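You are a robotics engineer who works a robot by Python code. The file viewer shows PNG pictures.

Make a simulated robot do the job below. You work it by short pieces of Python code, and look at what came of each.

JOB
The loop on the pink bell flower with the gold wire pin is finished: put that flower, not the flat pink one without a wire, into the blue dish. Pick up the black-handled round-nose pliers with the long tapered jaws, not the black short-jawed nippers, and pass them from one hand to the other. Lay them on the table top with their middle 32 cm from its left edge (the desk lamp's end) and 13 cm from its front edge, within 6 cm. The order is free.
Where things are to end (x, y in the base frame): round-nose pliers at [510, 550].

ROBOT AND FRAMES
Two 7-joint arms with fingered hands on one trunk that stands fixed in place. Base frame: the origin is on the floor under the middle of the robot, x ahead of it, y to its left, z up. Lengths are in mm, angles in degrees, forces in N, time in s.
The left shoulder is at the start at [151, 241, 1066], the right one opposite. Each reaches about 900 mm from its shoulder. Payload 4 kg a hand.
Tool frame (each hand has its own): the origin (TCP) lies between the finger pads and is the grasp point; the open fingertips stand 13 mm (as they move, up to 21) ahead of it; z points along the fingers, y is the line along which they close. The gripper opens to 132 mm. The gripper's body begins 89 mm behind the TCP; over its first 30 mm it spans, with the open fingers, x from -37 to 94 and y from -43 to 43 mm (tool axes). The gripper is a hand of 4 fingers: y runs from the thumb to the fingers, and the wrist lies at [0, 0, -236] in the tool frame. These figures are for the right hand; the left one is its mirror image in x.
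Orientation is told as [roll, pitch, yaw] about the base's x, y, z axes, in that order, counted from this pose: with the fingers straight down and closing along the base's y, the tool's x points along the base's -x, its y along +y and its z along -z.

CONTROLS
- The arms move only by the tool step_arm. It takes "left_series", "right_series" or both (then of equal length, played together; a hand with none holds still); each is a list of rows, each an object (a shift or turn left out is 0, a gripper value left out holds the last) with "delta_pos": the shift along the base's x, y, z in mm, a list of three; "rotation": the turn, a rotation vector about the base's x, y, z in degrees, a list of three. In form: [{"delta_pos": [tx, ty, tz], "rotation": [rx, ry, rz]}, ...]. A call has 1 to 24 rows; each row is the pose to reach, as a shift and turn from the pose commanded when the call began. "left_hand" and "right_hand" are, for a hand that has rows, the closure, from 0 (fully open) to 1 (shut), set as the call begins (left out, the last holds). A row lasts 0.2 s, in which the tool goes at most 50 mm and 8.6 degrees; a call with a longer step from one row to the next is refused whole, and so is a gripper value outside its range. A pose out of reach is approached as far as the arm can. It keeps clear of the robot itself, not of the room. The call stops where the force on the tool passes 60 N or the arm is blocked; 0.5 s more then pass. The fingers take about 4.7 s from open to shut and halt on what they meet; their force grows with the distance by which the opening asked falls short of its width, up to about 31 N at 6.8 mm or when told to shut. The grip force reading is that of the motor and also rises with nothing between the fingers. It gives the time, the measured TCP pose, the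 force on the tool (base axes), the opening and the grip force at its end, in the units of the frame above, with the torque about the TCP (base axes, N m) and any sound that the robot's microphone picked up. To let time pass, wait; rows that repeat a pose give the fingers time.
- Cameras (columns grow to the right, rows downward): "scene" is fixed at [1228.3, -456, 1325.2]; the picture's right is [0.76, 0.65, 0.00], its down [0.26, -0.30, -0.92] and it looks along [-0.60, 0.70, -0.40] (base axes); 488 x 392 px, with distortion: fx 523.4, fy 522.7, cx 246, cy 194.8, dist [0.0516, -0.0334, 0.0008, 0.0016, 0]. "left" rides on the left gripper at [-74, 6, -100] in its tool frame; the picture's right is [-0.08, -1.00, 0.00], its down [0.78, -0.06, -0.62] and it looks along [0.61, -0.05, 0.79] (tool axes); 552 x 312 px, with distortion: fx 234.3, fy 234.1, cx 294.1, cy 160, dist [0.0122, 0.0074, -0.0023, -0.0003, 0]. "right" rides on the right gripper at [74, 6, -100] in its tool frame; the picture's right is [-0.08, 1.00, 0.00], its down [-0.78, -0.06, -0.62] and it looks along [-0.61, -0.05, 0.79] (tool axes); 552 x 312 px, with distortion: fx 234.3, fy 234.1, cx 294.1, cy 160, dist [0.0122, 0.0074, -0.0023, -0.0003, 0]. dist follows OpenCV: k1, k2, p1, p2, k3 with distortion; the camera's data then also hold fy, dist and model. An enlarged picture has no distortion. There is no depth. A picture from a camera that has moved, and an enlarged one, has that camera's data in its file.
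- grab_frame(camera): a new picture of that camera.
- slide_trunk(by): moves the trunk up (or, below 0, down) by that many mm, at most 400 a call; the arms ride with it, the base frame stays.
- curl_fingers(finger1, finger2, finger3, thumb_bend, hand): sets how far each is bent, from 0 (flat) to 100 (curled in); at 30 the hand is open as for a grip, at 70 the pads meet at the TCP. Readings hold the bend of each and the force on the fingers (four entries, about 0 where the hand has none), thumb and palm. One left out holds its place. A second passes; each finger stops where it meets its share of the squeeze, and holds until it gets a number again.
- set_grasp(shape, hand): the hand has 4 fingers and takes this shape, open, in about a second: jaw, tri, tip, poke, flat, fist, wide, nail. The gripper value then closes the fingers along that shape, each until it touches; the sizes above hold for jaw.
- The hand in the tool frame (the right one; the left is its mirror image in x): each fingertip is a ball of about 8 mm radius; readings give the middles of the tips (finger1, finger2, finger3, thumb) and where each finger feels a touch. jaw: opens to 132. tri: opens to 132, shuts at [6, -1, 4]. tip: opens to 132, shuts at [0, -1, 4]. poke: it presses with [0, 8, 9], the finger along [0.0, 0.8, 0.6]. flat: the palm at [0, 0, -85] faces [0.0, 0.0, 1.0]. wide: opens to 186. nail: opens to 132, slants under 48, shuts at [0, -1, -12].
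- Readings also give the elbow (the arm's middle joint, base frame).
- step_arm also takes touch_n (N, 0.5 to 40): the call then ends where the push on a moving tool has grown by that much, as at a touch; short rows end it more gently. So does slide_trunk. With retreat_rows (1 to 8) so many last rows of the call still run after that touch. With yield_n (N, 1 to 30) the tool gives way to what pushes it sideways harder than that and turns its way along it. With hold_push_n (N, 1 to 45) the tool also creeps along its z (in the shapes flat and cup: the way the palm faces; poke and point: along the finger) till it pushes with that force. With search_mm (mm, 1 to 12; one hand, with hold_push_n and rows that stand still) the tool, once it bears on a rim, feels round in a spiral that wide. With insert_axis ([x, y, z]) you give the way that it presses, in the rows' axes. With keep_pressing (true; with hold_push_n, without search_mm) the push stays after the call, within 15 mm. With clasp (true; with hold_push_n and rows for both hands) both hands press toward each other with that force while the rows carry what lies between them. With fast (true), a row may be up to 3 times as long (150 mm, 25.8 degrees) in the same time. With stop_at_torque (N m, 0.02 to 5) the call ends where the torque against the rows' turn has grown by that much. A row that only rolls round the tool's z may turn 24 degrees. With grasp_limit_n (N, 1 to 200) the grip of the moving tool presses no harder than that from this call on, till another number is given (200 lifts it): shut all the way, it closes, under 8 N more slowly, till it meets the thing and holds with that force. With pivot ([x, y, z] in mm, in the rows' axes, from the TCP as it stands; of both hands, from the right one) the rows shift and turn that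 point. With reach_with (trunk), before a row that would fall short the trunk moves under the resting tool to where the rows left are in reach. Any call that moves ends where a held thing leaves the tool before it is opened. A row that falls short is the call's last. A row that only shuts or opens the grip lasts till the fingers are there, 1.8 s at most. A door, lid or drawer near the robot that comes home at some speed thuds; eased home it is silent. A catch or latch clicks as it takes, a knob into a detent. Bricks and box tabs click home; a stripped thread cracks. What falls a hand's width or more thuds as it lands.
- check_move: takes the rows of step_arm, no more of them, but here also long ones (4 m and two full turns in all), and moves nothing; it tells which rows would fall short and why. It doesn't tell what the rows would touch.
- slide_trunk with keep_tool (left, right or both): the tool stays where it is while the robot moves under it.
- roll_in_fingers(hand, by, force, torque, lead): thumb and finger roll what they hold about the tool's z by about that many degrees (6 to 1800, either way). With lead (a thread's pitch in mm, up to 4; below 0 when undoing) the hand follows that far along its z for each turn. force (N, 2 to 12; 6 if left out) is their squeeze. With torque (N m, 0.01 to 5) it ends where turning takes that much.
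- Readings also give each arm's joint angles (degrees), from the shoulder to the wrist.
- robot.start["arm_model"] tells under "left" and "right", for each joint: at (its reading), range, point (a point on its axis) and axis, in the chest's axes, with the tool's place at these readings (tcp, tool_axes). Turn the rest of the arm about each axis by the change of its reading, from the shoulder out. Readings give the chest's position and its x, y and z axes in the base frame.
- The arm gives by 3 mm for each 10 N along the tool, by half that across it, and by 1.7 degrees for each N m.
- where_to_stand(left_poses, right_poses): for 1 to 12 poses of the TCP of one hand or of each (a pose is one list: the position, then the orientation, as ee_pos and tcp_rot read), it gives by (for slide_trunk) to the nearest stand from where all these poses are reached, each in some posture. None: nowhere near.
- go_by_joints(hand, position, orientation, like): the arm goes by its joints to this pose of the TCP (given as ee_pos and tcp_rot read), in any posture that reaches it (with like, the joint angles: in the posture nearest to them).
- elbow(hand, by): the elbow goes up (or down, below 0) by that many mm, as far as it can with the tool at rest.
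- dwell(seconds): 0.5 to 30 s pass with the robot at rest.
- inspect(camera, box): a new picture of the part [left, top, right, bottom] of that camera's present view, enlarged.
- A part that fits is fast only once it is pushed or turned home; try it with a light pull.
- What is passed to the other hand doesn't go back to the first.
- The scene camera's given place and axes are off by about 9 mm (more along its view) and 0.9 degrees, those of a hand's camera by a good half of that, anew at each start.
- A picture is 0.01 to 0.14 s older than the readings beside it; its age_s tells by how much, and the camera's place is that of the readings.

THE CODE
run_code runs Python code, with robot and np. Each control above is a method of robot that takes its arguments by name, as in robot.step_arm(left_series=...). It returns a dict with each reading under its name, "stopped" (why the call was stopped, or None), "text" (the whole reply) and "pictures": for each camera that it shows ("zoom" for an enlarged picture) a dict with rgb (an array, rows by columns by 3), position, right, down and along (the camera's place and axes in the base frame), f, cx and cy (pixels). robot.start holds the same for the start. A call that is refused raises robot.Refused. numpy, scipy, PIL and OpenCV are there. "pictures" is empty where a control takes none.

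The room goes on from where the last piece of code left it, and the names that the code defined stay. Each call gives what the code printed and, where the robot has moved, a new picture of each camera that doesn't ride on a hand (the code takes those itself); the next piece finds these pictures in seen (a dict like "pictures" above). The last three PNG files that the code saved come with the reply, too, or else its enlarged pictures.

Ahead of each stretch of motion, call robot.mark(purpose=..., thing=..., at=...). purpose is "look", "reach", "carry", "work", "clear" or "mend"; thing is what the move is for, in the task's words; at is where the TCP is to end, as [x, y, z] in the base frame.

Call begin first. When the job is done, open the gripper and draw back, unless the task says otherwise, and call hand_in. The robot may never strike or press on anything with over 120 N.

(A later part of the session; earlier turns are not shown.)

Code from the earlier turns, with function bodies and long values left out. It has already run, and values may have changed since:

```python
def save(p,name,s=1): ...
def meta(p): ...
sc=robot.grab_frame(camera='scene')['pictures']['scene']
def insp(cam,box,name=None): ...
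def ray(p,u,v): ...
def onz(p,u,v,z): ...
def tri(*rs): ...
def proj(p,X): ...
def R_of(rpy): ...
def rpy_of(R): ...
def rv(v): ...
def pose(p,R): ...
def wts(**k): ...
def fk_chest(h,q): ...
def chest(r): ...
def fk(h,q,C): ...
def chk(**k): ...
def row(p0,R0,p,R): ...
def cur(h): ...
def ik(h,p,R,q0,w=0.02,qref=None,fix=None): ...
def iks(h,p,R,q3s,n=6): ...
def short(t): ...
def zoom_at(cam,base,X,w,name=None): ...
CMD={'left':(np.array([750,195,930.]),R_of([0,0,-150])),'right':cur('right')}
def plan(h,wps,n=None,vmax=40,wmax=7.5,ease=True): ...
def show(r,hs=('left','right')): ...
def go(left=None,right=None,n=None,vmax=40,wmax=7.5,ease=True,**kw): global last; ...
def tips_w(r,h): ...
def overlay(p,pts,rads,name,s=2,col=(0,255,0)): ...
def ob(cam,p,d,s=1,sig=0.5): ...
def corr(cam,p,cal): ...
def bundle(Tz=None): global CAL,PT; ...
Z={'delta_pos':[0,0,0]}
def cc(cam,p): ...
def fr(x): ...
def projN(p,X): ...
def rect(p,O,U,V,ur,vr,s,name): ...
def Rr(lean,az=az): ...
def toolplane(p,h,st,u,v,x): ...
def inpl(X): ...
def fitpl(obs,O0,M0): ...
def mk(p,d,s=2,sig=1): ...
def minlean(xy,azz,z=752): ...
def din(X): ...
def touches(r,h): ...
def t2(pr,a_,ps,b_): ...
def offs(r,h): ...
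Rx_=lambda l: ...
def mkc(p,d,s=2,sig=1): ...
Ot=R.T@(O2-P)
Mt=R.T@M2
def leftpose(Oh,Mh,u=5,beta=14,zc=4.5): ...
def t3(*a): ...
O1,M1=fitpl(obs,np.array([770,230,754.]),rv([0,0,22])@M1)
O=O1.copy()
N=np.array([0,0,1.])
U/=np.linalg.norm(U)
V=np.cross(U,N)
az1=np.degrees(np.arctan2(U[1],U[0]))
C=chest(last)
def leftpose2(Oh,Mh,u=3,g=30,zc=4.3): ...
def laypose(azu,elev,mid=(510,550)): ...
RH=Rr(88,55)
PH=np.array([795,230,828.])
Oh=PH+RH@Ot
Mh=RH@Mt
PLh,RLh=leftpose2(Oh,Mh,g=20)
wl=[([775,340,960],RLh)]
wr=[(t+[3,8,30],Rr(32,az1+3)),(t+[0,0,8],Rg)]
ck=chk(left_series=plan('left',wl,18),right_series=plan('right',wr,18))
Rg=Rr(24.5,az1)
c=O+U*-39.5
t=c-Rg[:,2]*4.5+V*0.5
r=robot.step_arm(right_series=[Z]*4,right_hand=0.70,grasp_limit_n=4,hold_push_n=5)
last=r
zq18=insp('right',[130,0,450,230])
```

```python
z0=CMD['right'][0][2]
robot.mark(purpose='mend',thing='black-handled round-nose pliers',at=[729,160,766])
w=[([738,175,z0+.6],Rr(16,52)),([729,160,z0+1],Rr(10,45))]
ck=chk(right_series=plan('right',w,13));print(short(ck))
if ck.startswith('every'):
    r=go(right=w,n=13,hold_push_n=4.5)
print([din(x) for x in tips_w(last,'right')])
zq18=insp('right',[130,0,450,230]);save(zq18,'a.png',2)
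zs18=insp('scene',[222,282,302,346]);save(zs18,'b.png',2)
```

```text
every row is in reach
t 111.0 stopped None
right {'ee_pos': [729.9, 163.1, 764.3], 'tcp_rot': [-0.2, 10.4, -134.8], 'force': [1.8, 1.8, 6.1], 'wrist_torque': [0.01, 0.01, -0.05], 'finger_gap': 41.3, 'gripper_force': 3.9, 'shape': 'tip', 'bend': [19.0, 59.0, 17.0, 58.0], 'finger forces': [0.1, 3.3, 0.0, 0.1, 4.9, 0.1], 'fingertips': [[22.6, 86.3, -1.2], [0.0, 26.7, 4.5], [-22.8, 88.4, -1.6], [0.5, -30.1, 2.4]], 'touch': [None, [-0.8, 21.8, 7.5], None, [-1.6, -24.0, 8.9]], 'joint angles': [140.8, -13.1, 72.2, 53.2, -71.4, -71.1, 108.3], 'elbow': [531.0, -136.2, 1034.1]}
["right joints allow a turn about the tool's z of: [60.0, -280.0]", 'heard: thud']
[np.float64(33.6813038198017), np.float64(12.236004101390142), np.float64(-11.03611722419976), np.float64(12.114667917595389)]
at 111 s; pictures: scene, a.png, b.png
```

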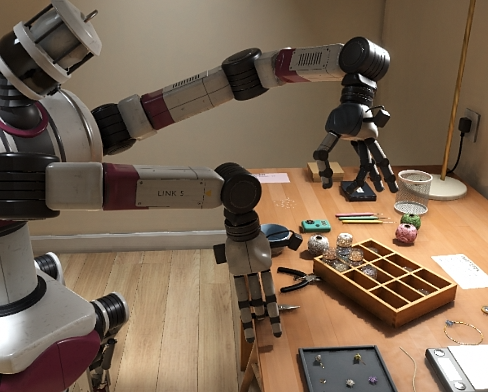

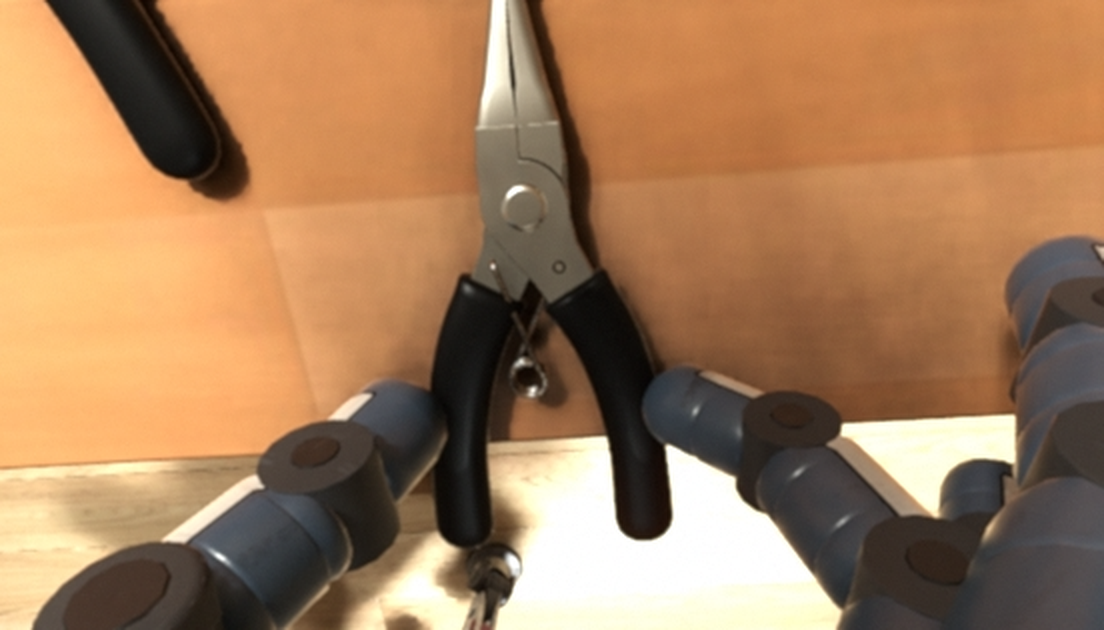

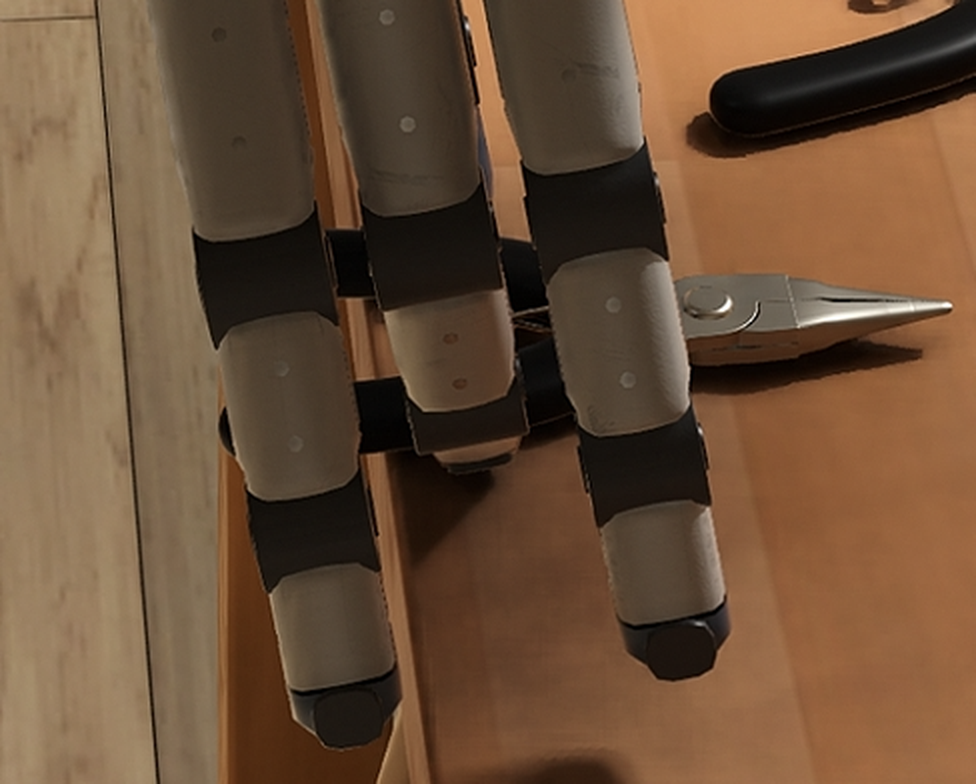

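```python
p0,R0_=CMD['right']
rows=[row(p0,R0_,p0+d,R0_) for d in ([0,0,1.5],[0,0,2.5],[0,0,4],[0,0,5])]
r=robot.step_arm(right_series=rows,right_hand=0.485,grasp_limit_n=4);last=r;show(r,['right']);CMD['right']=cur('right')
zq18=insp('right',[130,0,450,230]);save(zq18,'a.png',2)
zs18=insp('scene',[222,282,302,346]);save(zs18,'b.png',2)
```

```text
t 112.3 stopped None
right {'ee_pos': [729.2, 162.5, 766.0], 'tcp_rot': [0.1, 10.1, -134.5], 'force': [0.0, 0.3, 0.7], 'wrist_torque': [0.01, -0.03, 0.01], 'finger_gap': 68.2, 'gripper_force': 0.1, 'shape': 'tip', 'bend': [2.0, 49.0, 2.0, 49.0], 'finger forces': [0.0, 0.0, 0.0, 0.0, 0.0, 0.0], 'fingertips': [[23.3, 100.2, -9.6], [0.4, 42.8, 5.0], [-22.9, 101.2, -10.6], [0.0, -44.1, 4.2]], 'joint angles': [141.1, -13.2, 72.2, 53.3, -71.2, -71.5, 108.2], 'elbow': [531.2, -134.4, 1038.0]}
["right joints allow a turn about the tool's z of: [60.0, -280.0]"]
at 112 s; pictures: scene, a.png, b.png
```

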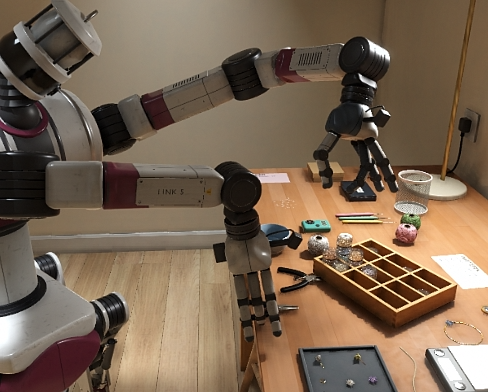

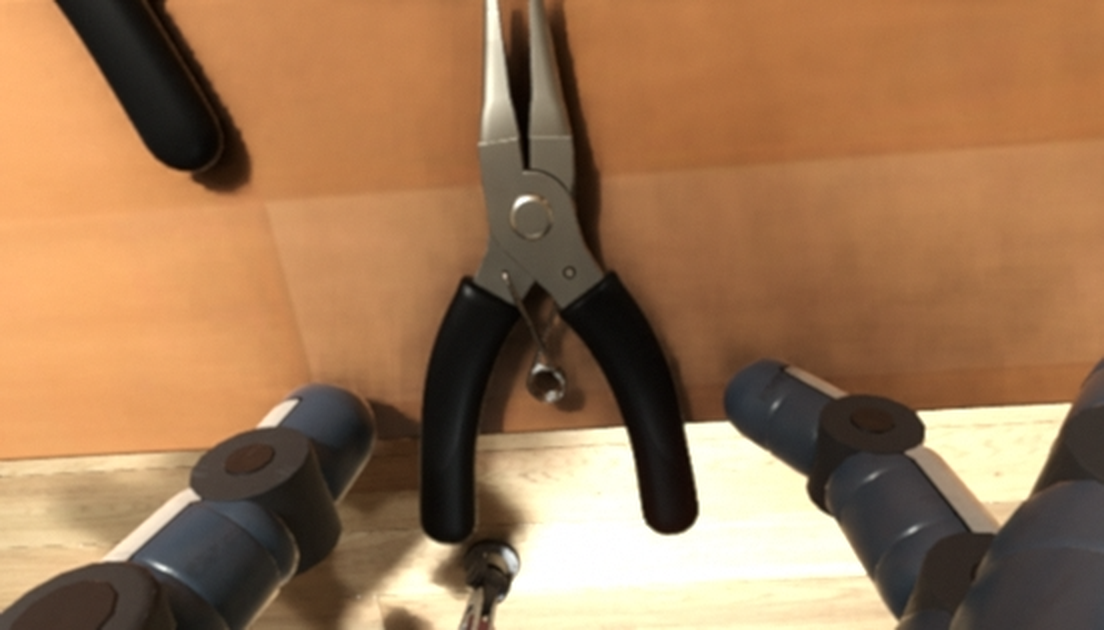

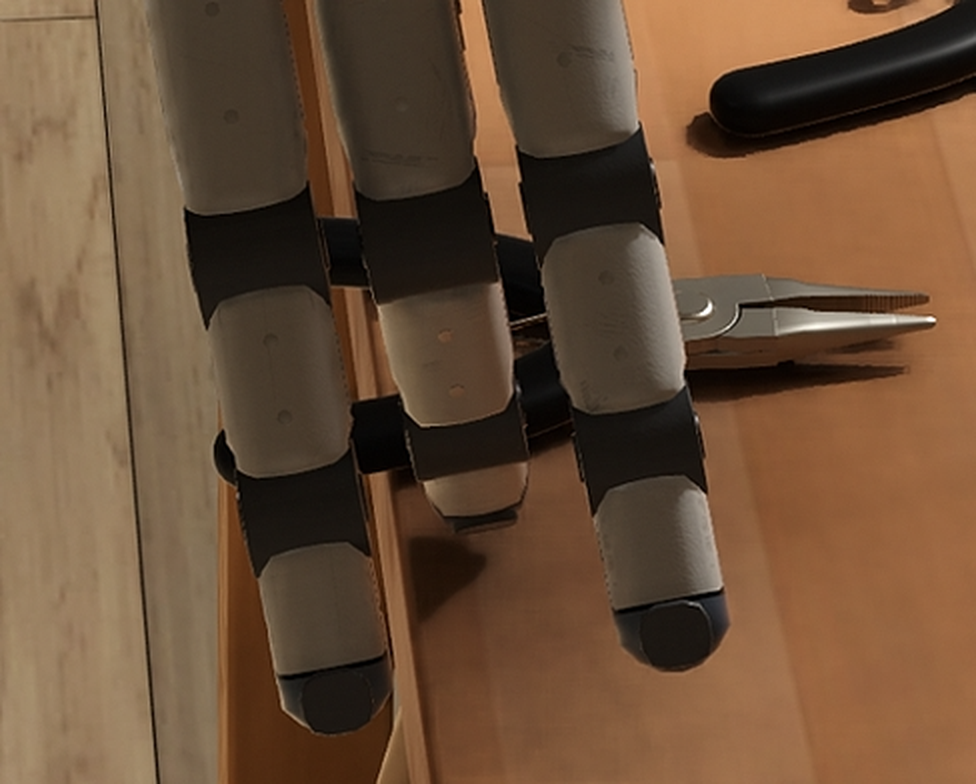

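```python
obs=mk(cc('right',zq18),{'piv':(531,216),'riv':(570,272),'spr':(506,275),'coil':(546,382),'hA':(448,515),'hB':(669,506)})+mk(cc('scene',zs18),{'tipA':(926,298),'tipB':(932,321),'piv':(689,305),'hB':(254,454)})
O1,M1=fitpl(obs,np.array([755,190,754.]),rv([0,0,-25])@M1);print(O1,M1.round(3).T.tolist())
O=O1.copy();U=M1[:,0].copy();U[2]=0;U/=np.linalg.norm(U);V=np.cross(U,N);O[2]=754.2
az1=np.degrees(np.arctan2(U[1],U[0]));up=-(din(O)+9.5);hz=(O1+M1@[up,0,0])[2];print(az1,din(O),up,hz)
Rg=rv(-U*1.6)@Rr(5.5,az1)
c=O+U*up;t=c-Rg[:,2]*4.3+V*0.7;t[2]=float(np.clip(hz,752.7,753.8))+4.3
w=[(t+[0,0,8],Rg),(t,Rg)]
ck=chk(right_series=plan('right',w,6));print(t,din(t),short(ck))
if ck.startswith('every'):
    robot.mark(purpose='mend',thing='black-handled round-nose pliers',at=[float(x) for x in t.round()])
    r=go(right=w,n=6)
    print(inpl(tips_w(last,'right')))
zq13=insp('right',[130,0,450,230]);save(zq13,'a.png',2)
zs19=insp('scene',[222,282,302,346]);save(zs19,'b.png',2)
```

```text
res [0.6 0.4 0.5 0.3 0.4 1.  0.4 0.5 0.3 0.6]
[756.1 189.5 754.4] [[0.71, 0.703, 0.038], [0.703, -0.711, 0.022], [-0.042, -0.011, 0.999]]
44.71500175599223 48.4853649255265 -57.9853649255265 752.2384855019021
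[715. 148. 757.] -9.914301730094593 every row is in reach
t 114.0 stopped None
right {'ee_pos': [715.4, 148.0, 758.0], 'tcp_rot': [1.4, 5.4, -135.4], 'force': [0.1, 0.0, -0.4], 'wrist_torque': [0.01, 0.03, 0.03], 'finger_gap': 68.3, 'gripper_force': 0.0, 'shape': 'tip', 'bend': [4.0, 49.0, 3.0, 49.0], 'finger forces': [0.0, 0.1, 0.0, 0.0, 0.0, 0.1], 'fingertips': [[23.4, 98.0, -8.1], [0.4, 42.8, 5.0], [-23.1, 99.3, -9.4], [0.0, -44.1, 4.2]], 'joint angles': [141.6, -13.7, 70.4, 54.2, -69.7, -75.0, 109.7], 'elbow': [532.1, -132.3, 1038.9]}
["right joints allow a turn about the tool's z of: [60.0, -280.0]"]
[[-36.   98.7  16.4]
 [-57.4  43.8  -0.1]
 [-82.4  99.8  13.4]
 [-57.5 -43.1  -1.5]]
at 114 s; pictures: scene, a.png, b.png
```

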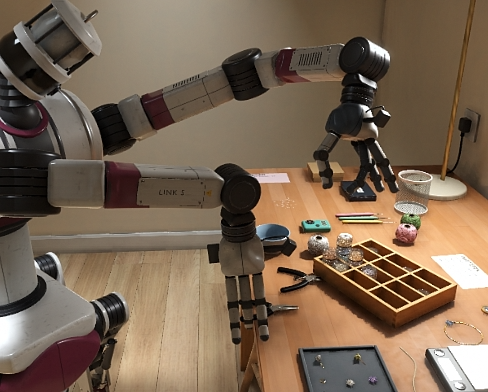

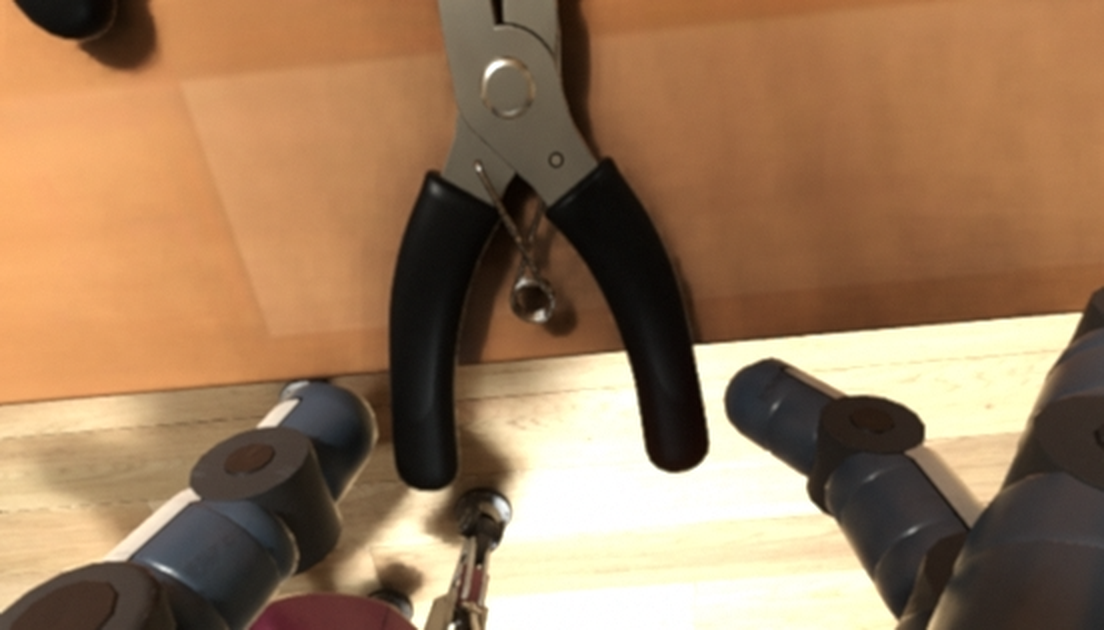

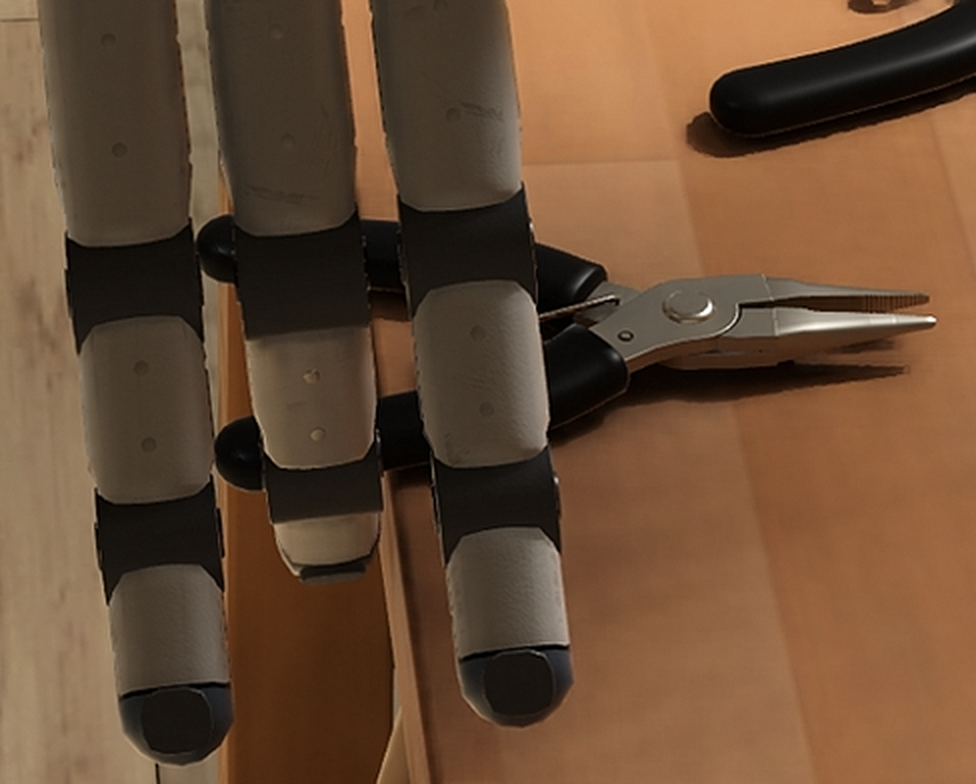

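```python
d=[0,0,-0.6]
r=robot.step_arm(right_series=[{'delta_pos':d}]*4,right_hand=0.61,grasp_limit_n=4);last=r;show(r,['right'])
CMD['right']=(CMD['right'][0]+d,CMD['right'][1])
print(inpl(tips_w(last,'right')),touches(last,'right'),offs(last,'right'))
zq13=insp('right',[130,0,450,230]);save(zq13,'a.png',2)
```

```text
t 115.7 stopped None
right {'ee_pos': [714.9, 148.2, 757.5], 'tcp_rot': [1.4, 5.4, -135.4], 'force': [0.1, 1.0, -1.0], 'mean force': [-0.22, -0.05, 0.04], 'wrist_torque': [0.0, -0.02, 0.02], 'finger_gap': 49.9, 'gripper_force': 1.4, 'shape': 'tip', 'bend': [8.0, 55.0, 14.0, 54.0], 'finger forces': [0.0, 1.5, 0.1, 0.0, 1.7, 0.1], 'fingertips': [[22.7, 95.1, -5.6], [0.3, 31.7, 4.8], [-23.1, 91.6, -3.6], [-0.2, -35.1, 2.1]], 'touch': [None, [-0.8, 25.5, 3.9], None, [-0.9, -26.9, 1.8]], 'joint angles': [141.5, -13.7, 70.4, 54.2, -69.7, -74.9, 109.8], 'elbow': [532.1, -132.3, 1038.9]}
["right joints allow a turn about the tool's z of: [60.0, -280.0]", 'heard: thud']
[[-36.6  95.3  13.3]
 [-57.7  32.2  -0.7]
 [-82.   91.8   6.9]
 [-58.2 -34.7   0.3]] [None, array([-58.9,  25.9,  -0. ]), None, array([-58.9, -26.5,   0.8])] [None, array([-1.1, -6.2, -0.9]), None, array([-0.7,  8.2, -0.3])]
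at 116 s; pictures: scene, a.png
```

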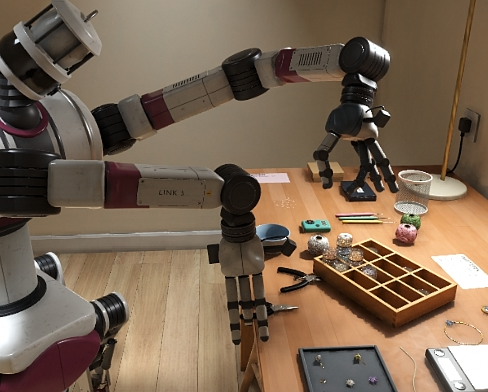

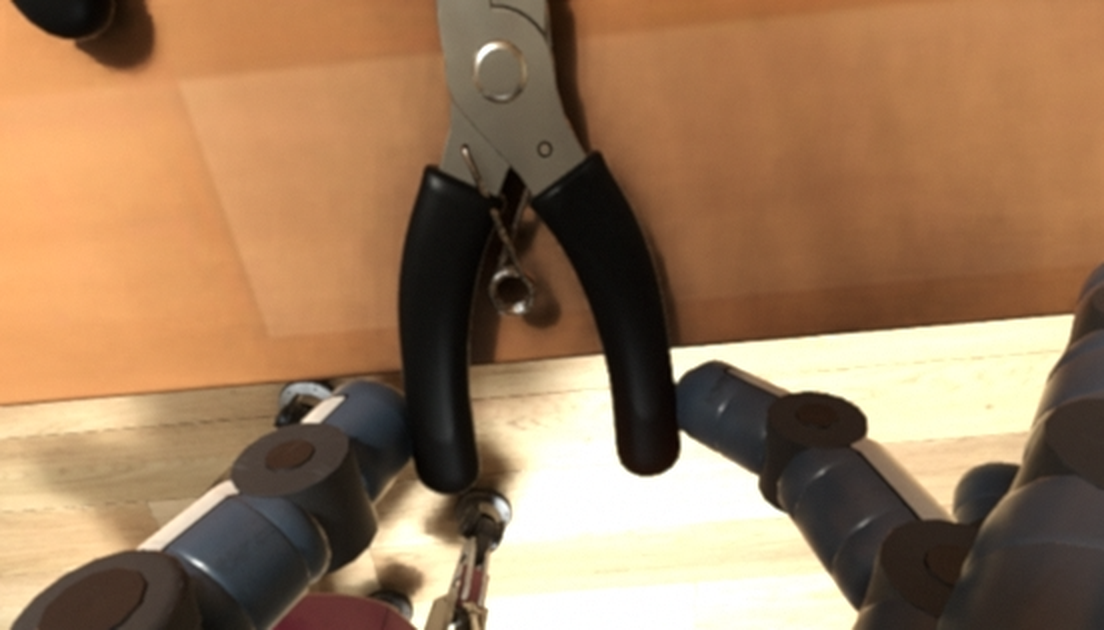

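```python
r=robot.step_arm(right_series=[Z]*3,right_hand=0.70,grasp_limit_n=10);last=r;show(r,['right'])
of=offs(last,'right');print(of)
ok=r['stopped'] is None and r['right_finger forces'][1]>6 and all(-2.5<of[i][2]<1.2 for i in (1,3))
p0=CMD['right'][0]
Rx_=lambda l: rv(-U*1.6)@Rr(l,az1)
w=[(p0+[0,0,12]+U*1,Rx_(5.5)),(p0+[0,0,20]+U*35,Rx_(14))]
ck=chk(right_series=plan('right',w,7));print(short(ck),ok)
if ok and ck.startswith('every'):
    robot.mark(purpose='carry',thing='black-handled round-nose pliers',at=[795,230,828])
    r=go(right=w,n=7)
    print(offs(last,'right'))
st20=last
zq20=insp('right',[130,0,450,230]);save(zq20,'a.png',2)
zs20=insp('scene',[245,272,325,336]);save(zs20,'b.png',2)
```

```text
t 116.8 stopped None
right {'ee_pos': [715.0, 148.1, 757.3], 'tcp_rot': [1.4, 5.4, -135.4], 'force': [-0.7, 1.2, 0.9], 'mean force': [-0.1, -0.01, 0.09], 'wrist_torque': [0.04, -0.02, -0.01], 'finger_gap': 47.4, 'gripper_force': 9.6, 'shape': 'tip', 'bend': [24.0, 56.0, 23.0, 55.0], 'finger forces': [0.0, 8.8, 0.1, 0.0, 8.8, 0.0], 'fingertips': [[23.3, 81.7, 2.6], [0.4, 31.4, 4.7], [-23.3, 81.1, 1.6], [0.3, -32.8, 3.3]], 'touch': [None, [0.2, 25.6, 3.3], None, [-0.8, -26.9, 2.0]], 'joint angles': [141.5, -13.7, 70.4, 54.2, -69.7, -74.9, 109.8], 'elbow': [532.1, -132.3, 1038.9]}
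["right joints allow a turn about the tool's z of: [60.0, -280.0]"]
[None, array([-0.2, -5.8, -1.4]), None, array([-1.1,  5.9, -1.3])]
every row is in reach True
t 118.7 stopped None
right {'ee_pos': [738.9, 171.8, 777.3], 'tcp_rot': [1.4, 13.6, -135.3], 'force': [-0.5, -0.1, -1.1], 'wrist_torque': [-0.01, 0.03, -0.02], 'finger_gap': 47.4, 'gripper_force': 10.4, 'shape': 'tip', 'bend': [27.0, 56.0, 26.0, 55.0], 'finger forces': [0.0, 8.8, 0.0, 0.0, 8.8, 0.1], 'fingertips': [[22.9, 77.3, 3.9], [0.4, 31.4, 4.7], [-22.7, 77.8, 4.0], [0.3, -32.8, 3.3]], 'touch': [None, [-0.5, 25.6, 2.8], None, [0.7, -26.4, 1.8]], 'joint angles': [142.2, -13.4, 72.3, 53.9, -73.5, -69.0, 110.7], 'elbow': [529.7, -131.5, 1043.4]}
["right joints allow a turn about the tool's z of: [60.0, -280.0]"]
[None, array([-0.9, -5.8, -1.9]), None, array([ 0.4,  6.4, -1.5])]
at 119 s; pictures: scene, a.png, b.png
```

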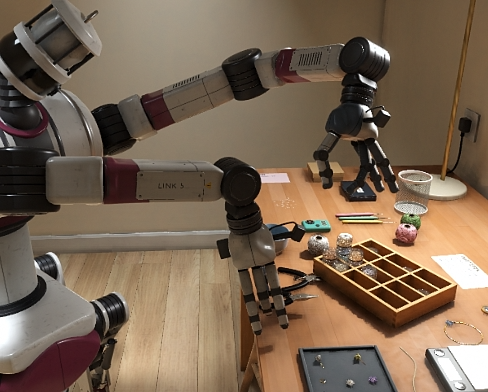

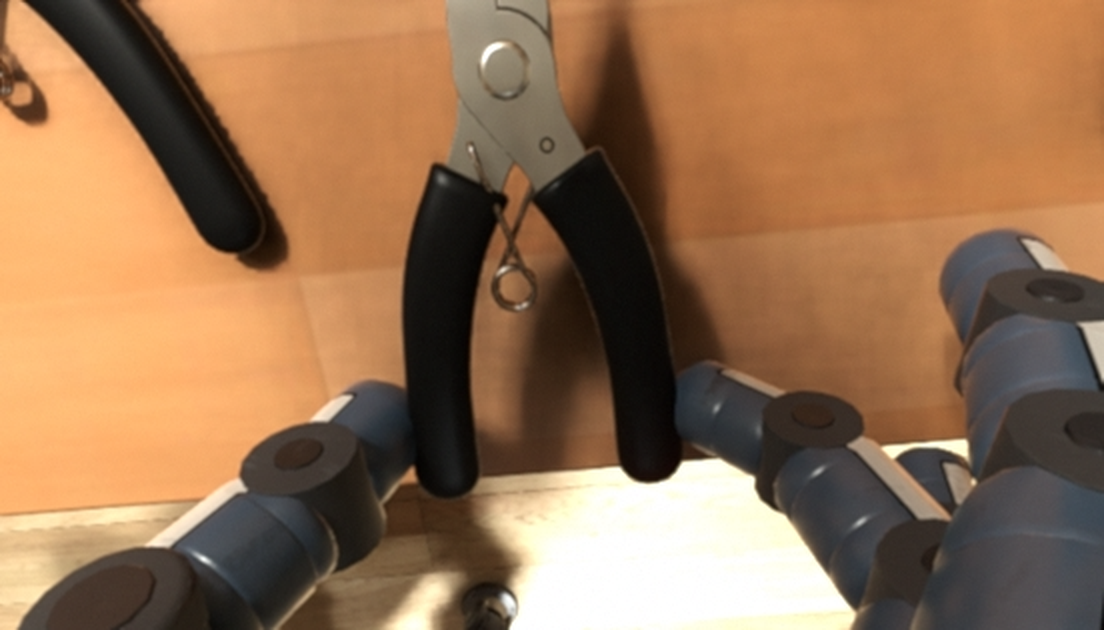

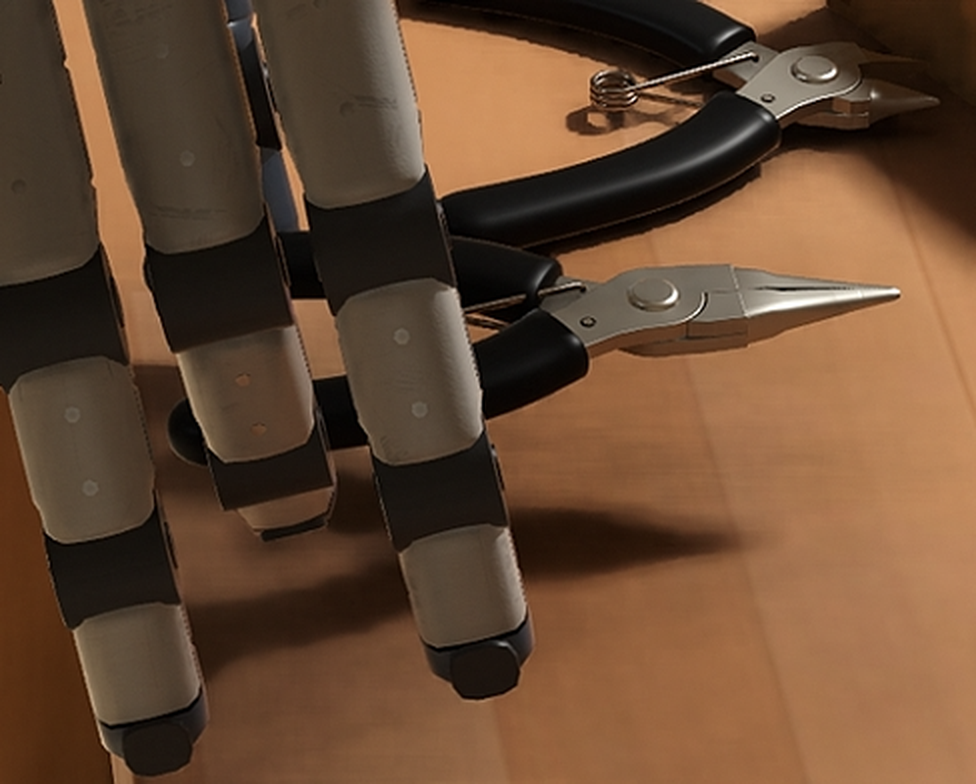

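```python
obs=mkc(cc('right',zq20),{'piv':(503,69),'riv':(547,145),'spr':(471,146),'hA':(446,467),'hB':(650,452)})+mkc(cc('scene',zs20),{'tip':(897,293),'piv':(653,293),'riv':(588,321),'hB':(207,430)})
O2,M2=fitpl(obs,O1+[24,24,20],M1)
P,R=cur('right');Ot=R.T@(O2-P);Mt=R.T@M2
print(O2,'in tool',Ot,Mt.T.round(3).tolist())
RH=Rr(84,55);PH=np.array([797,232,822.]);Oh=PH+RH@Ot;Mh=RH@Mt
PLh,RLh=leftpose2(Oh,Mh,u=2,g=20)
wr=[([770,202,798],Rr(48,50)),(PH,RH)]
wl=[(PLh-RLh[:,2]*85+[0,12,0],RLh),(PLh-RLh[:,2]*58,RLh)]
rl,rr=plan('left',wl,16),plan('right',wr,16)
LP=np.array([[0,24,5],[0,40,-11],[0,48,-44],[0,-25,4],[0,-35,-16],[23,102,-12],[-23,102,-12],[23,80,-35],[-23,80,-35]])
dm=[]
for a_,b_ in zip(rl,rr):
    Pl=CMD['left'][0]+a_['delta_pos'];Rl=rv(a_['rotation'])@CMD['left'][1];Pp=CMD['right'][0]+b_['delta_pos'];Rp=rv(b_['rotation'])@CMD['right'][1]
    A_=LP@Rl.T+Pl;dm.append([np.linalg.norm(A_-(Pp+Rp@x),axis=1).min() for x in (Ot+Mt@[37,0,0],np.array([80,6,-100]))])
dm=np.array(dm);print(dm.T)
ck=chk(left_series=rl+[row(*CMD['left'],PLh,RLh)],right_series=rr+rr[-1:]);print(short(ck))
if ck.startswith('every') and dm[:,0].min()>20 and dm[:,1].min()>40:
    robot.mark(purpose='carry',thing='black-handled round-nose pliers',at=[797,232,822])
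    r=go(left=wl,right=wr,n=16)
    print(offs(last,'right'));st21=last
    zq21=insp('right',[130,0,450,230]);save(zq21,'a.png',2)
    zl21=insp('left',[170,20,420,220]);save(zl21,'b.png',2)
    zs21=zoom_at('scene',sc,Oh+[0,0,0],95);save(zs21,'c.png',2)
```

```text
res [0.5 0.6 1.  0.2 0.9 0.4 0.3 0.4 0.5]
[782.2 214.5 777.3] in tool [59.1 -0.2 14.3] [[0.985, -0.006, 0.172], [0.009, 1.0, -0.012], [0.172, -0.013, -0.985]]
[[200.  189.  174.6 160.6 147.1 134.1 121.7 110.   99.1  88.2  76.7  64.9
   53.7  43.9  38.2  36.3]
 [130.1 125.4 120.3 116.4 113.6 111.8 110.8 110.6 111.1 111.7 112.  112.
  111.7 111.2 110.7 110.4]]
every row is in reach
t 122.4 stopped None
left {'ee_pos': [799.7, 276.5, 938.1], 'tcp_rot': [-17.1, -19.8, -30.0], 'force': [0.3, 0.2, -0.6], 'wrist_torque': [0.0, 0.01, 0.0], 'finger_gap': 30.6, 'gripper_force': 0.0, 'shape': 'tip', 'bend': [2.0, 60.0, 1.0, 61.0], 'finger forces': [0.0, 0.0, 0.1, 0.0, 0.1, 0.0], 'fingertips': [[-23.0, 103.0, -11.8], [0.3, 23.8, 5.1], [22.8, 101.7, -12.9], [-0.5, -24.7, 4.6]], 'joint angles': [158.9, 39.6, 64.1, 60.7, -46.3, -81.2, 73.7], 'elbow': [460.0, 440.4, 1107.7]}
right {'ee_pos': [796.1, 231.8, 822.3], 'tcp_rot': [-2.7, 83.6, -127.9], 'force': [0.2, 0.5, -0.6], 'wrist_torque': [0.0, 0.02, 0.02], 'finger_gap': 47.5, 'gripper_force': 9.9, 'shape': 'tip', 'bend': [27.0, 56.0, 26.0, 55.0], 'finger forces': [0.0, 8.6, 0.0, 0.0, 8.6, 0.0], 'fingertips': [[22.9, 77.3, 3.9], [0.4, 31.4, 4.7], [-22.7, 77.8, 4.0], [0.3, -32.8, 3.3]], 'touch': [None, [0.0, 25.9, 3.7], None, [-0.1, -26.0, 2.5]], 'joint angles': [101.0, 5.2, 107.1, 79.5, -164.1, -18.9, 134.0], 'elbow': [518.4, -244.9, 823.6]}
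["left joints allow a turn about the tool's z of: [250.0, -100.0]", "right joints allow a turn about the tool's z of: [100.0, -300.0]"]
[None, array([-0.4, -5.5, -1. ]), None, array([-0.4,  6.8, -0.8])]
at 122 s; pictures: scene, a.png, b.png, c.png
```

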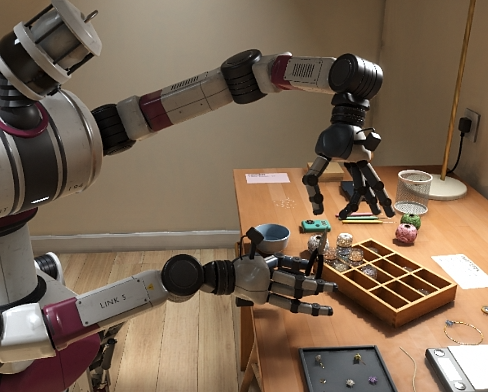

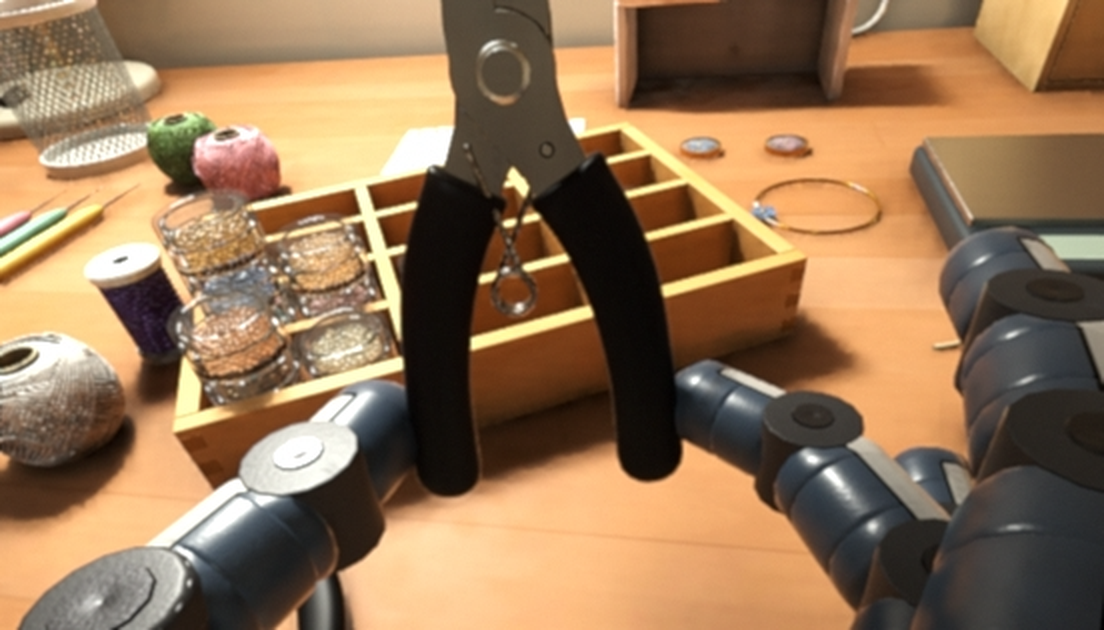

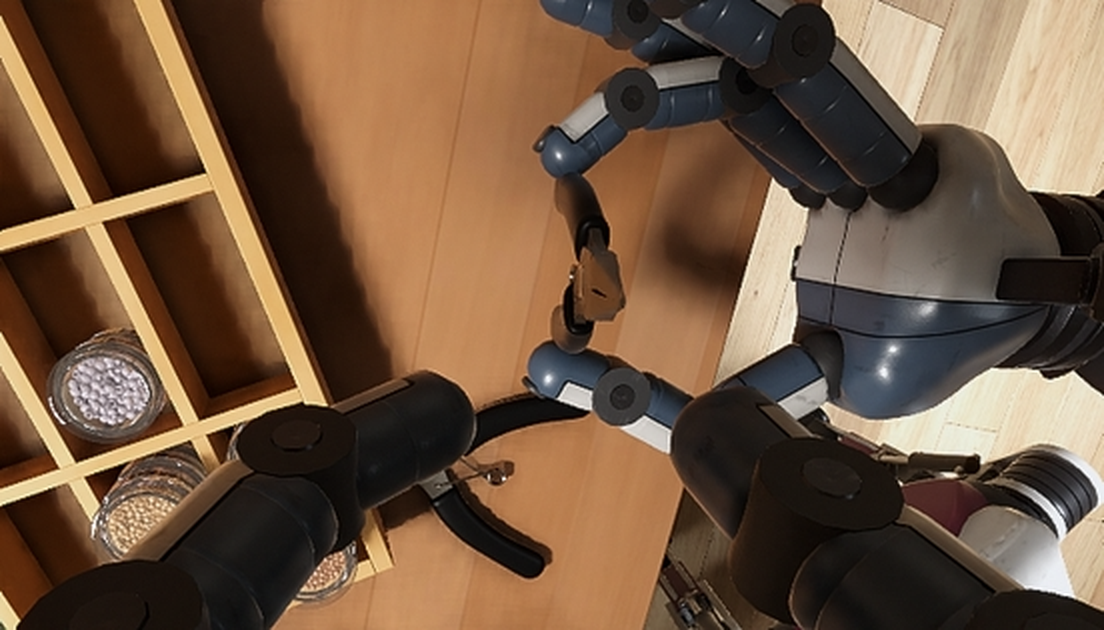

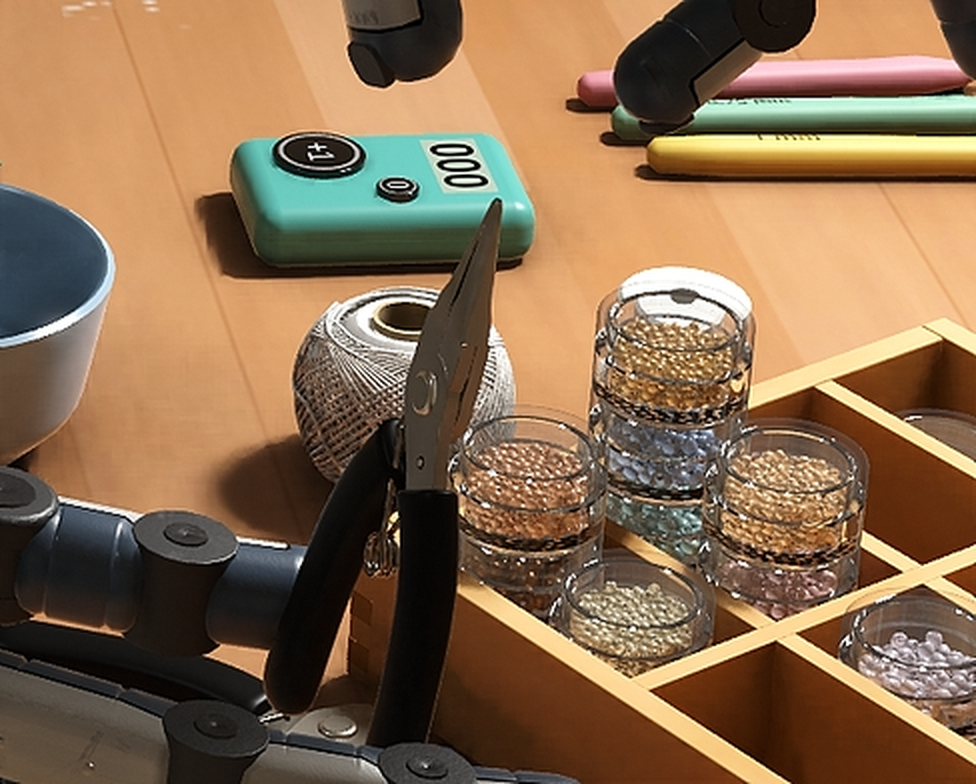

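```python
obs=mkc(cc('right',zq21),{'piv':(503,72),'riv':(547,150),'spr':(467,146),'hA':(447,465),'hB':(650,451)})+mkc(cc('scene',zs21),{'tip':(497,203),'piv':(420,393),'riv':(419,463),'hA':(292,680)})+mkc(cc('left',zl21),{'tip':(611,314)})
O2,M2=fitpl(obs,Oh,Mh)
P,R=cur('right');print(O2,P+R@Ot,(R.T@M2).T.round(3).tolist())
O=O2;U,V,N=M2.T
PLh,RLh=leftpose2(O2,M2,u=0.5,g=20,zc=3.9)
cen=PLh+RLh[:,2]*3.9
RLh=RLh@rv([-3.5,0,0]);PLh=cen-RLh@[0,-0.5,3.9]
print(inpl([PLh+RLh@[0,9.5,4.7],PLh+RLh@[0,-12.5,3.1]]))
ck=chk(left_series=plan('left',[(PLh,RLh)],8));print(short(ck))
if ck.startswith('every'):
    robot.mark(purpose='reach',thing='black-handled round-nose pliers',at=[float(x) for x in PLh.round()])
    r=go(left=[(PLh,RLh)],n=8,left_hand=0.83);show(r,['right']);st22=last
    print(inpl(tips_w(last,'left')))
    zq22=insp('right',[170,0,390,130]);save(zq22,'a.png',2)
    zl22=insp('left',[190,60,410,220]);save(zl22,'b.png',2)
    zs22=zoom_at('scene',sc,O2,70);save(zs22,'c.png',2)
```

```text
res [0.8 0.5 1.5 0.8 0.2 0.9 0.8 0.7 0.3 1. ]
[803.6 246.2 880.9] [808.1 248.8 879.4] [[0.995, -0.012, 0.102], [0.008, 0.999, 0.034], [0.102, 0.033, -0.994]]
[[  0.3   0.1 -10. ]
 [  0.6  -0.   12. ]]
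every row is in reach
t 124.3 stopped None
left {'ee_pos': [803.6, 247.9, 886.8], 'tcp_rot': [-9.8, -19.3, -28.9], 'force': [-0.1, 0.0, 0.2], 'wrist_torque': [-0.01, 0.02, 0.0], 'finger_gap': 22.1, 'gripper_force': 0.0, 'shape': 'tip', 'bend': [2.0, 64.0, 1.0, 64.0], 'finger forces': [0.0, 0.1, 0.0, 0.0, 0.0, 0.0], 'fingertips': [[-23.0, 103.0, -11.8], [0.3, 18.9, 5.0], [23.2, 103.3, -12.2], [-0.3, -20.5, 3.8]], 'joint angles': [158.6, 39.6, 60.8, 72.9, -54.8, -69.6, 84.3], 'elbow': [460.6, 439.6, 1104.7]}
["left joints allow a turn about the tool's z of: [260.0, -90.0]"]
t 124.3 stopped None
right {'ee_pos': [796.3, 231.9, 821.8], 'tcp_rot': [-3.2, 83.8, -128.3], 'force': [0.4, 0.2, -1.7], 'wrist_torque': [-0.01, 0.01, 0.0], 'finger_gap': 47.5, 'gripper_force': 10.4, 'shape': 'tip', 'bend': [27.0, 56.0, 26.0, 55.0], 'finger forces': [0.0, 8.7, 0.1, 0.1, 8.6, 0.0], 'fingertips': [[22.9, 77.3, 3.9], [0.4, 31.4, 4.7], [-22.7, 77.8, 4.0], [0.3, -32.8, 3.3]], 'touch': [None, [0.3, 26.5, 2.9], None, [-0.2, -25.4, 2.1]], 'joint angles': [100.9, 5.2, 107.1, 79.5, -164.1, -18.9, 134.0], 'elbow': [517.6, -244.5, 821.0]}
["left joints allow a turn about the tool's z of: [260.0, -90.0]"]
[[  30.3   14.8 -102.3]
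 [   2.3    0.1  -19.3]
 [  15.1  -28.8 -102.6]
 [   1.5    1.    20.1]]
at 124 s; pictures: scene, a.png, b.png, c.png
```

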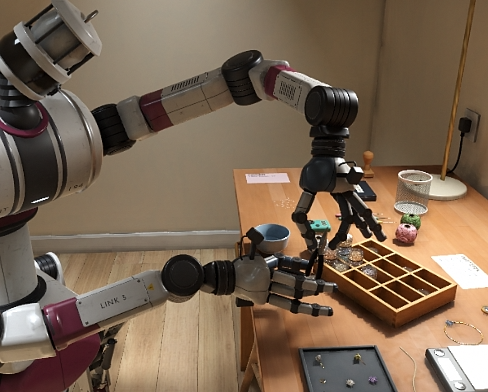

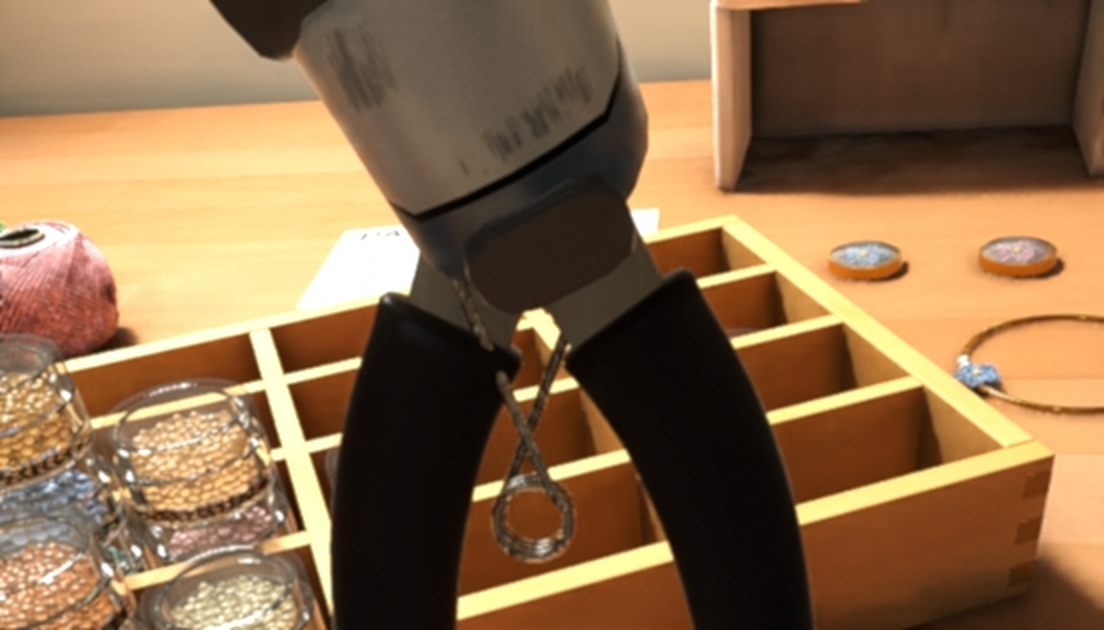

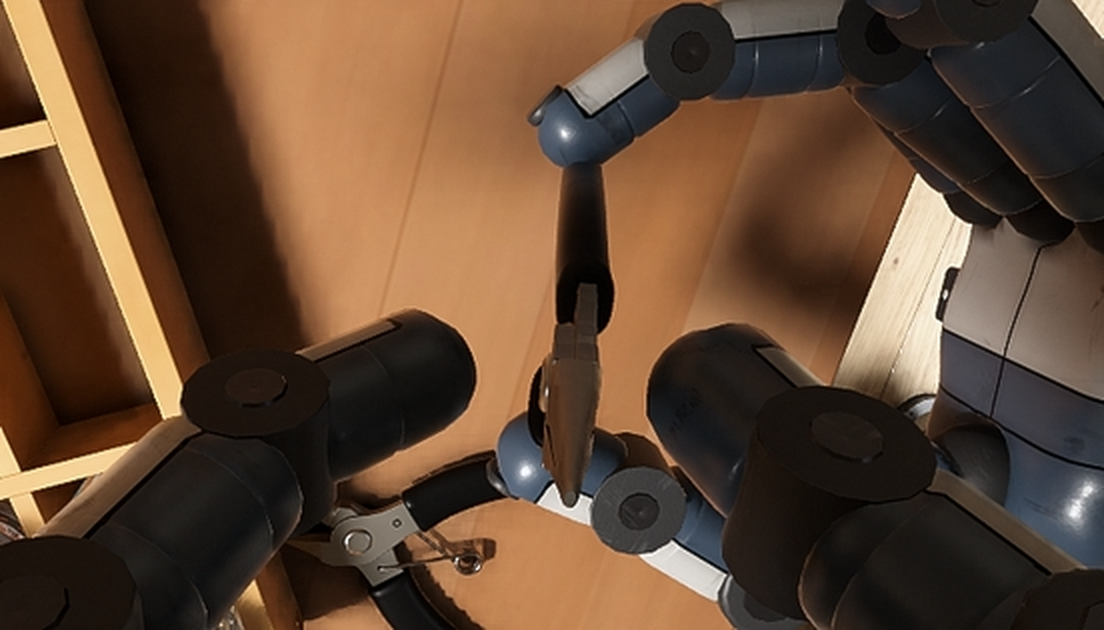

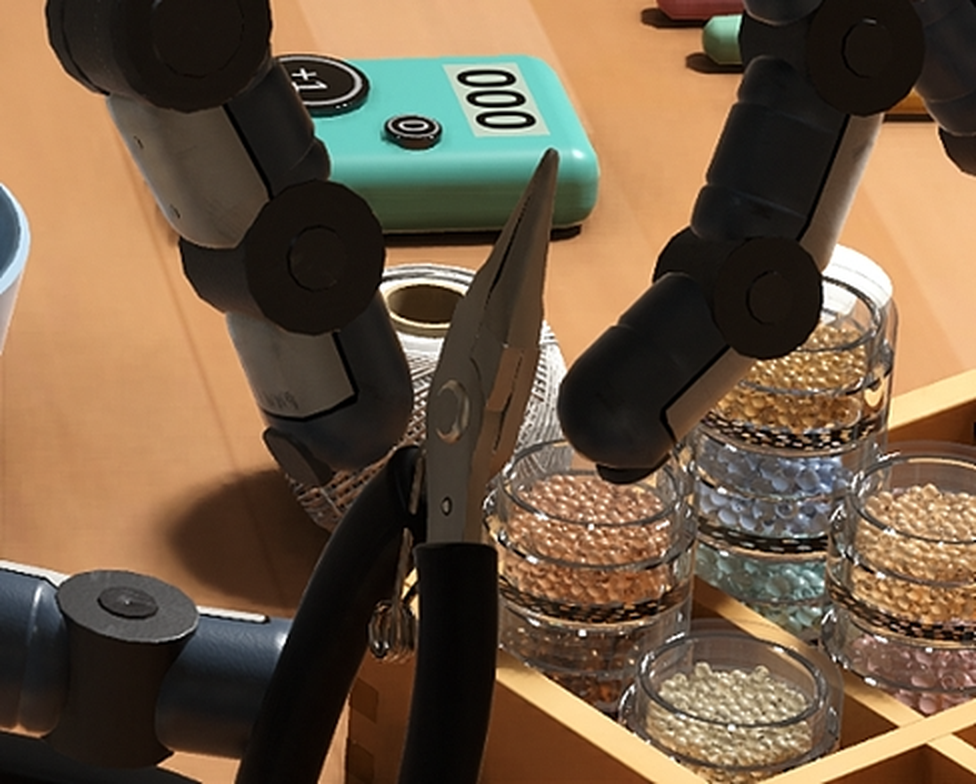

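```python
d=[float(x) for x in N*0.8-U*1.2-V*0.8]
r=robot.step_arm(left_series=[{'delta_pos':d}]*4,left_hand=1,grasp_limit_n=15);last=r;show(r)
CMD['left']=(CMD['left'][0]+d,CMD['left'][1])
print(inpl(tips_w(last,'left')),touches(last,'left'),offs(last,'left'),offs(last,'right'))
zq22=insp('right',[130,0,450,230]);save(zq22,'a.png',2)
zl22=insp('left',[190,60,410,220]);save(zl22,'b.png',2)
zs22=zoom_at('scene',sc,O2,70);save(zs22,'c.png',2)
```

```text
t 125.6 stopped None
left {'ee_pos': [803.0, 249.0, 885.2], 'tcp_rot': [-9.8, -19.3, -28.9], 'force': [0.7, -1.1, 0.5], 'mean force': [-0.27, 0.03, 0.06], 'wrist_torque': [0.01, 0.01, 0.02], 'finger_gap': 4.0, 'gripper_force': 14.7, 'shape': 'tip', 'bend': [3.0, 69.0, 4.0, 70.0], 'finger forces': [0.0, 9.5, 0.0, 0.0, 9.7, 0.1], 'fingertips': [[-23.2, 101.4, -10.9], [-0.2, 9.1, 5.6], [23.0, 100.0, -9.4], [0.6, -9.3, 3.4]], 'touch': [None, [0.3, 4.3, 4.1], None, [0.1, -2.9, 4.1]], 'joint angles': [158.7, 39.9, 60.6, 73.4, -54.9, -69.3, 84.5], 'elbow': [461.9, 441.3, 1103.8]}
right {'ee_pos': [796.1, 232.0, 822.2], 'tcp_rot': [-3.2, 83.7, -128.3], 'force': [-0.4, -0.1, 0.4], 'mean force': [0.17, 0.08, -0.8], 'wrist_torque': [0.0, 0.0, 0.02], 'finger_gap': 47.5, 'gripper_force': 9.5, 'shape': 'tip', 'bend': [27.0, 56.0, 26.0, 55.0], 'finger forces': [0.0, 8.8, 0.0, 0.1, 9.0, 0.0], 'fingertips': [[22.9, 77.3, 3.9], [0.4, 31.4, 4.7], [-22.7, 77.8, 4.0], [0.3, -32.8, 3.3]], 'touch': [None, [-0.2, 26.1, 3.0], None, [0.1, -25.9, 1.7]], 'joint angles': [101.0, 5.2, 107.1, 79.5, -164.1, -18.9, 134.0], 'elbow': [517.6, -244.5, 821.0]}
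["left joints allow a turn about the tool's z of: [260.0, -90.0]"]
[[  28.    14.2 -101.7]
 [  -0.1   -0.2  -10.5]
 [  10.9  -28.7 -100.4]
 [   0.8   -1.3    8. ]] [None, array([ 0.9, -1.1, -5.6]), None, array([ 0.6, -0.7,  1.6])] [None, array([ 0.5, -4.8, -1.5]), None, array([-0.5,  6.4,  0.7])] [None, array([-0.6, -5.3, -1.7]), None, array([-0.2,  6.9, -1.6])]
at 126 s; pictures: scene, a.png, b.png, c.png
```

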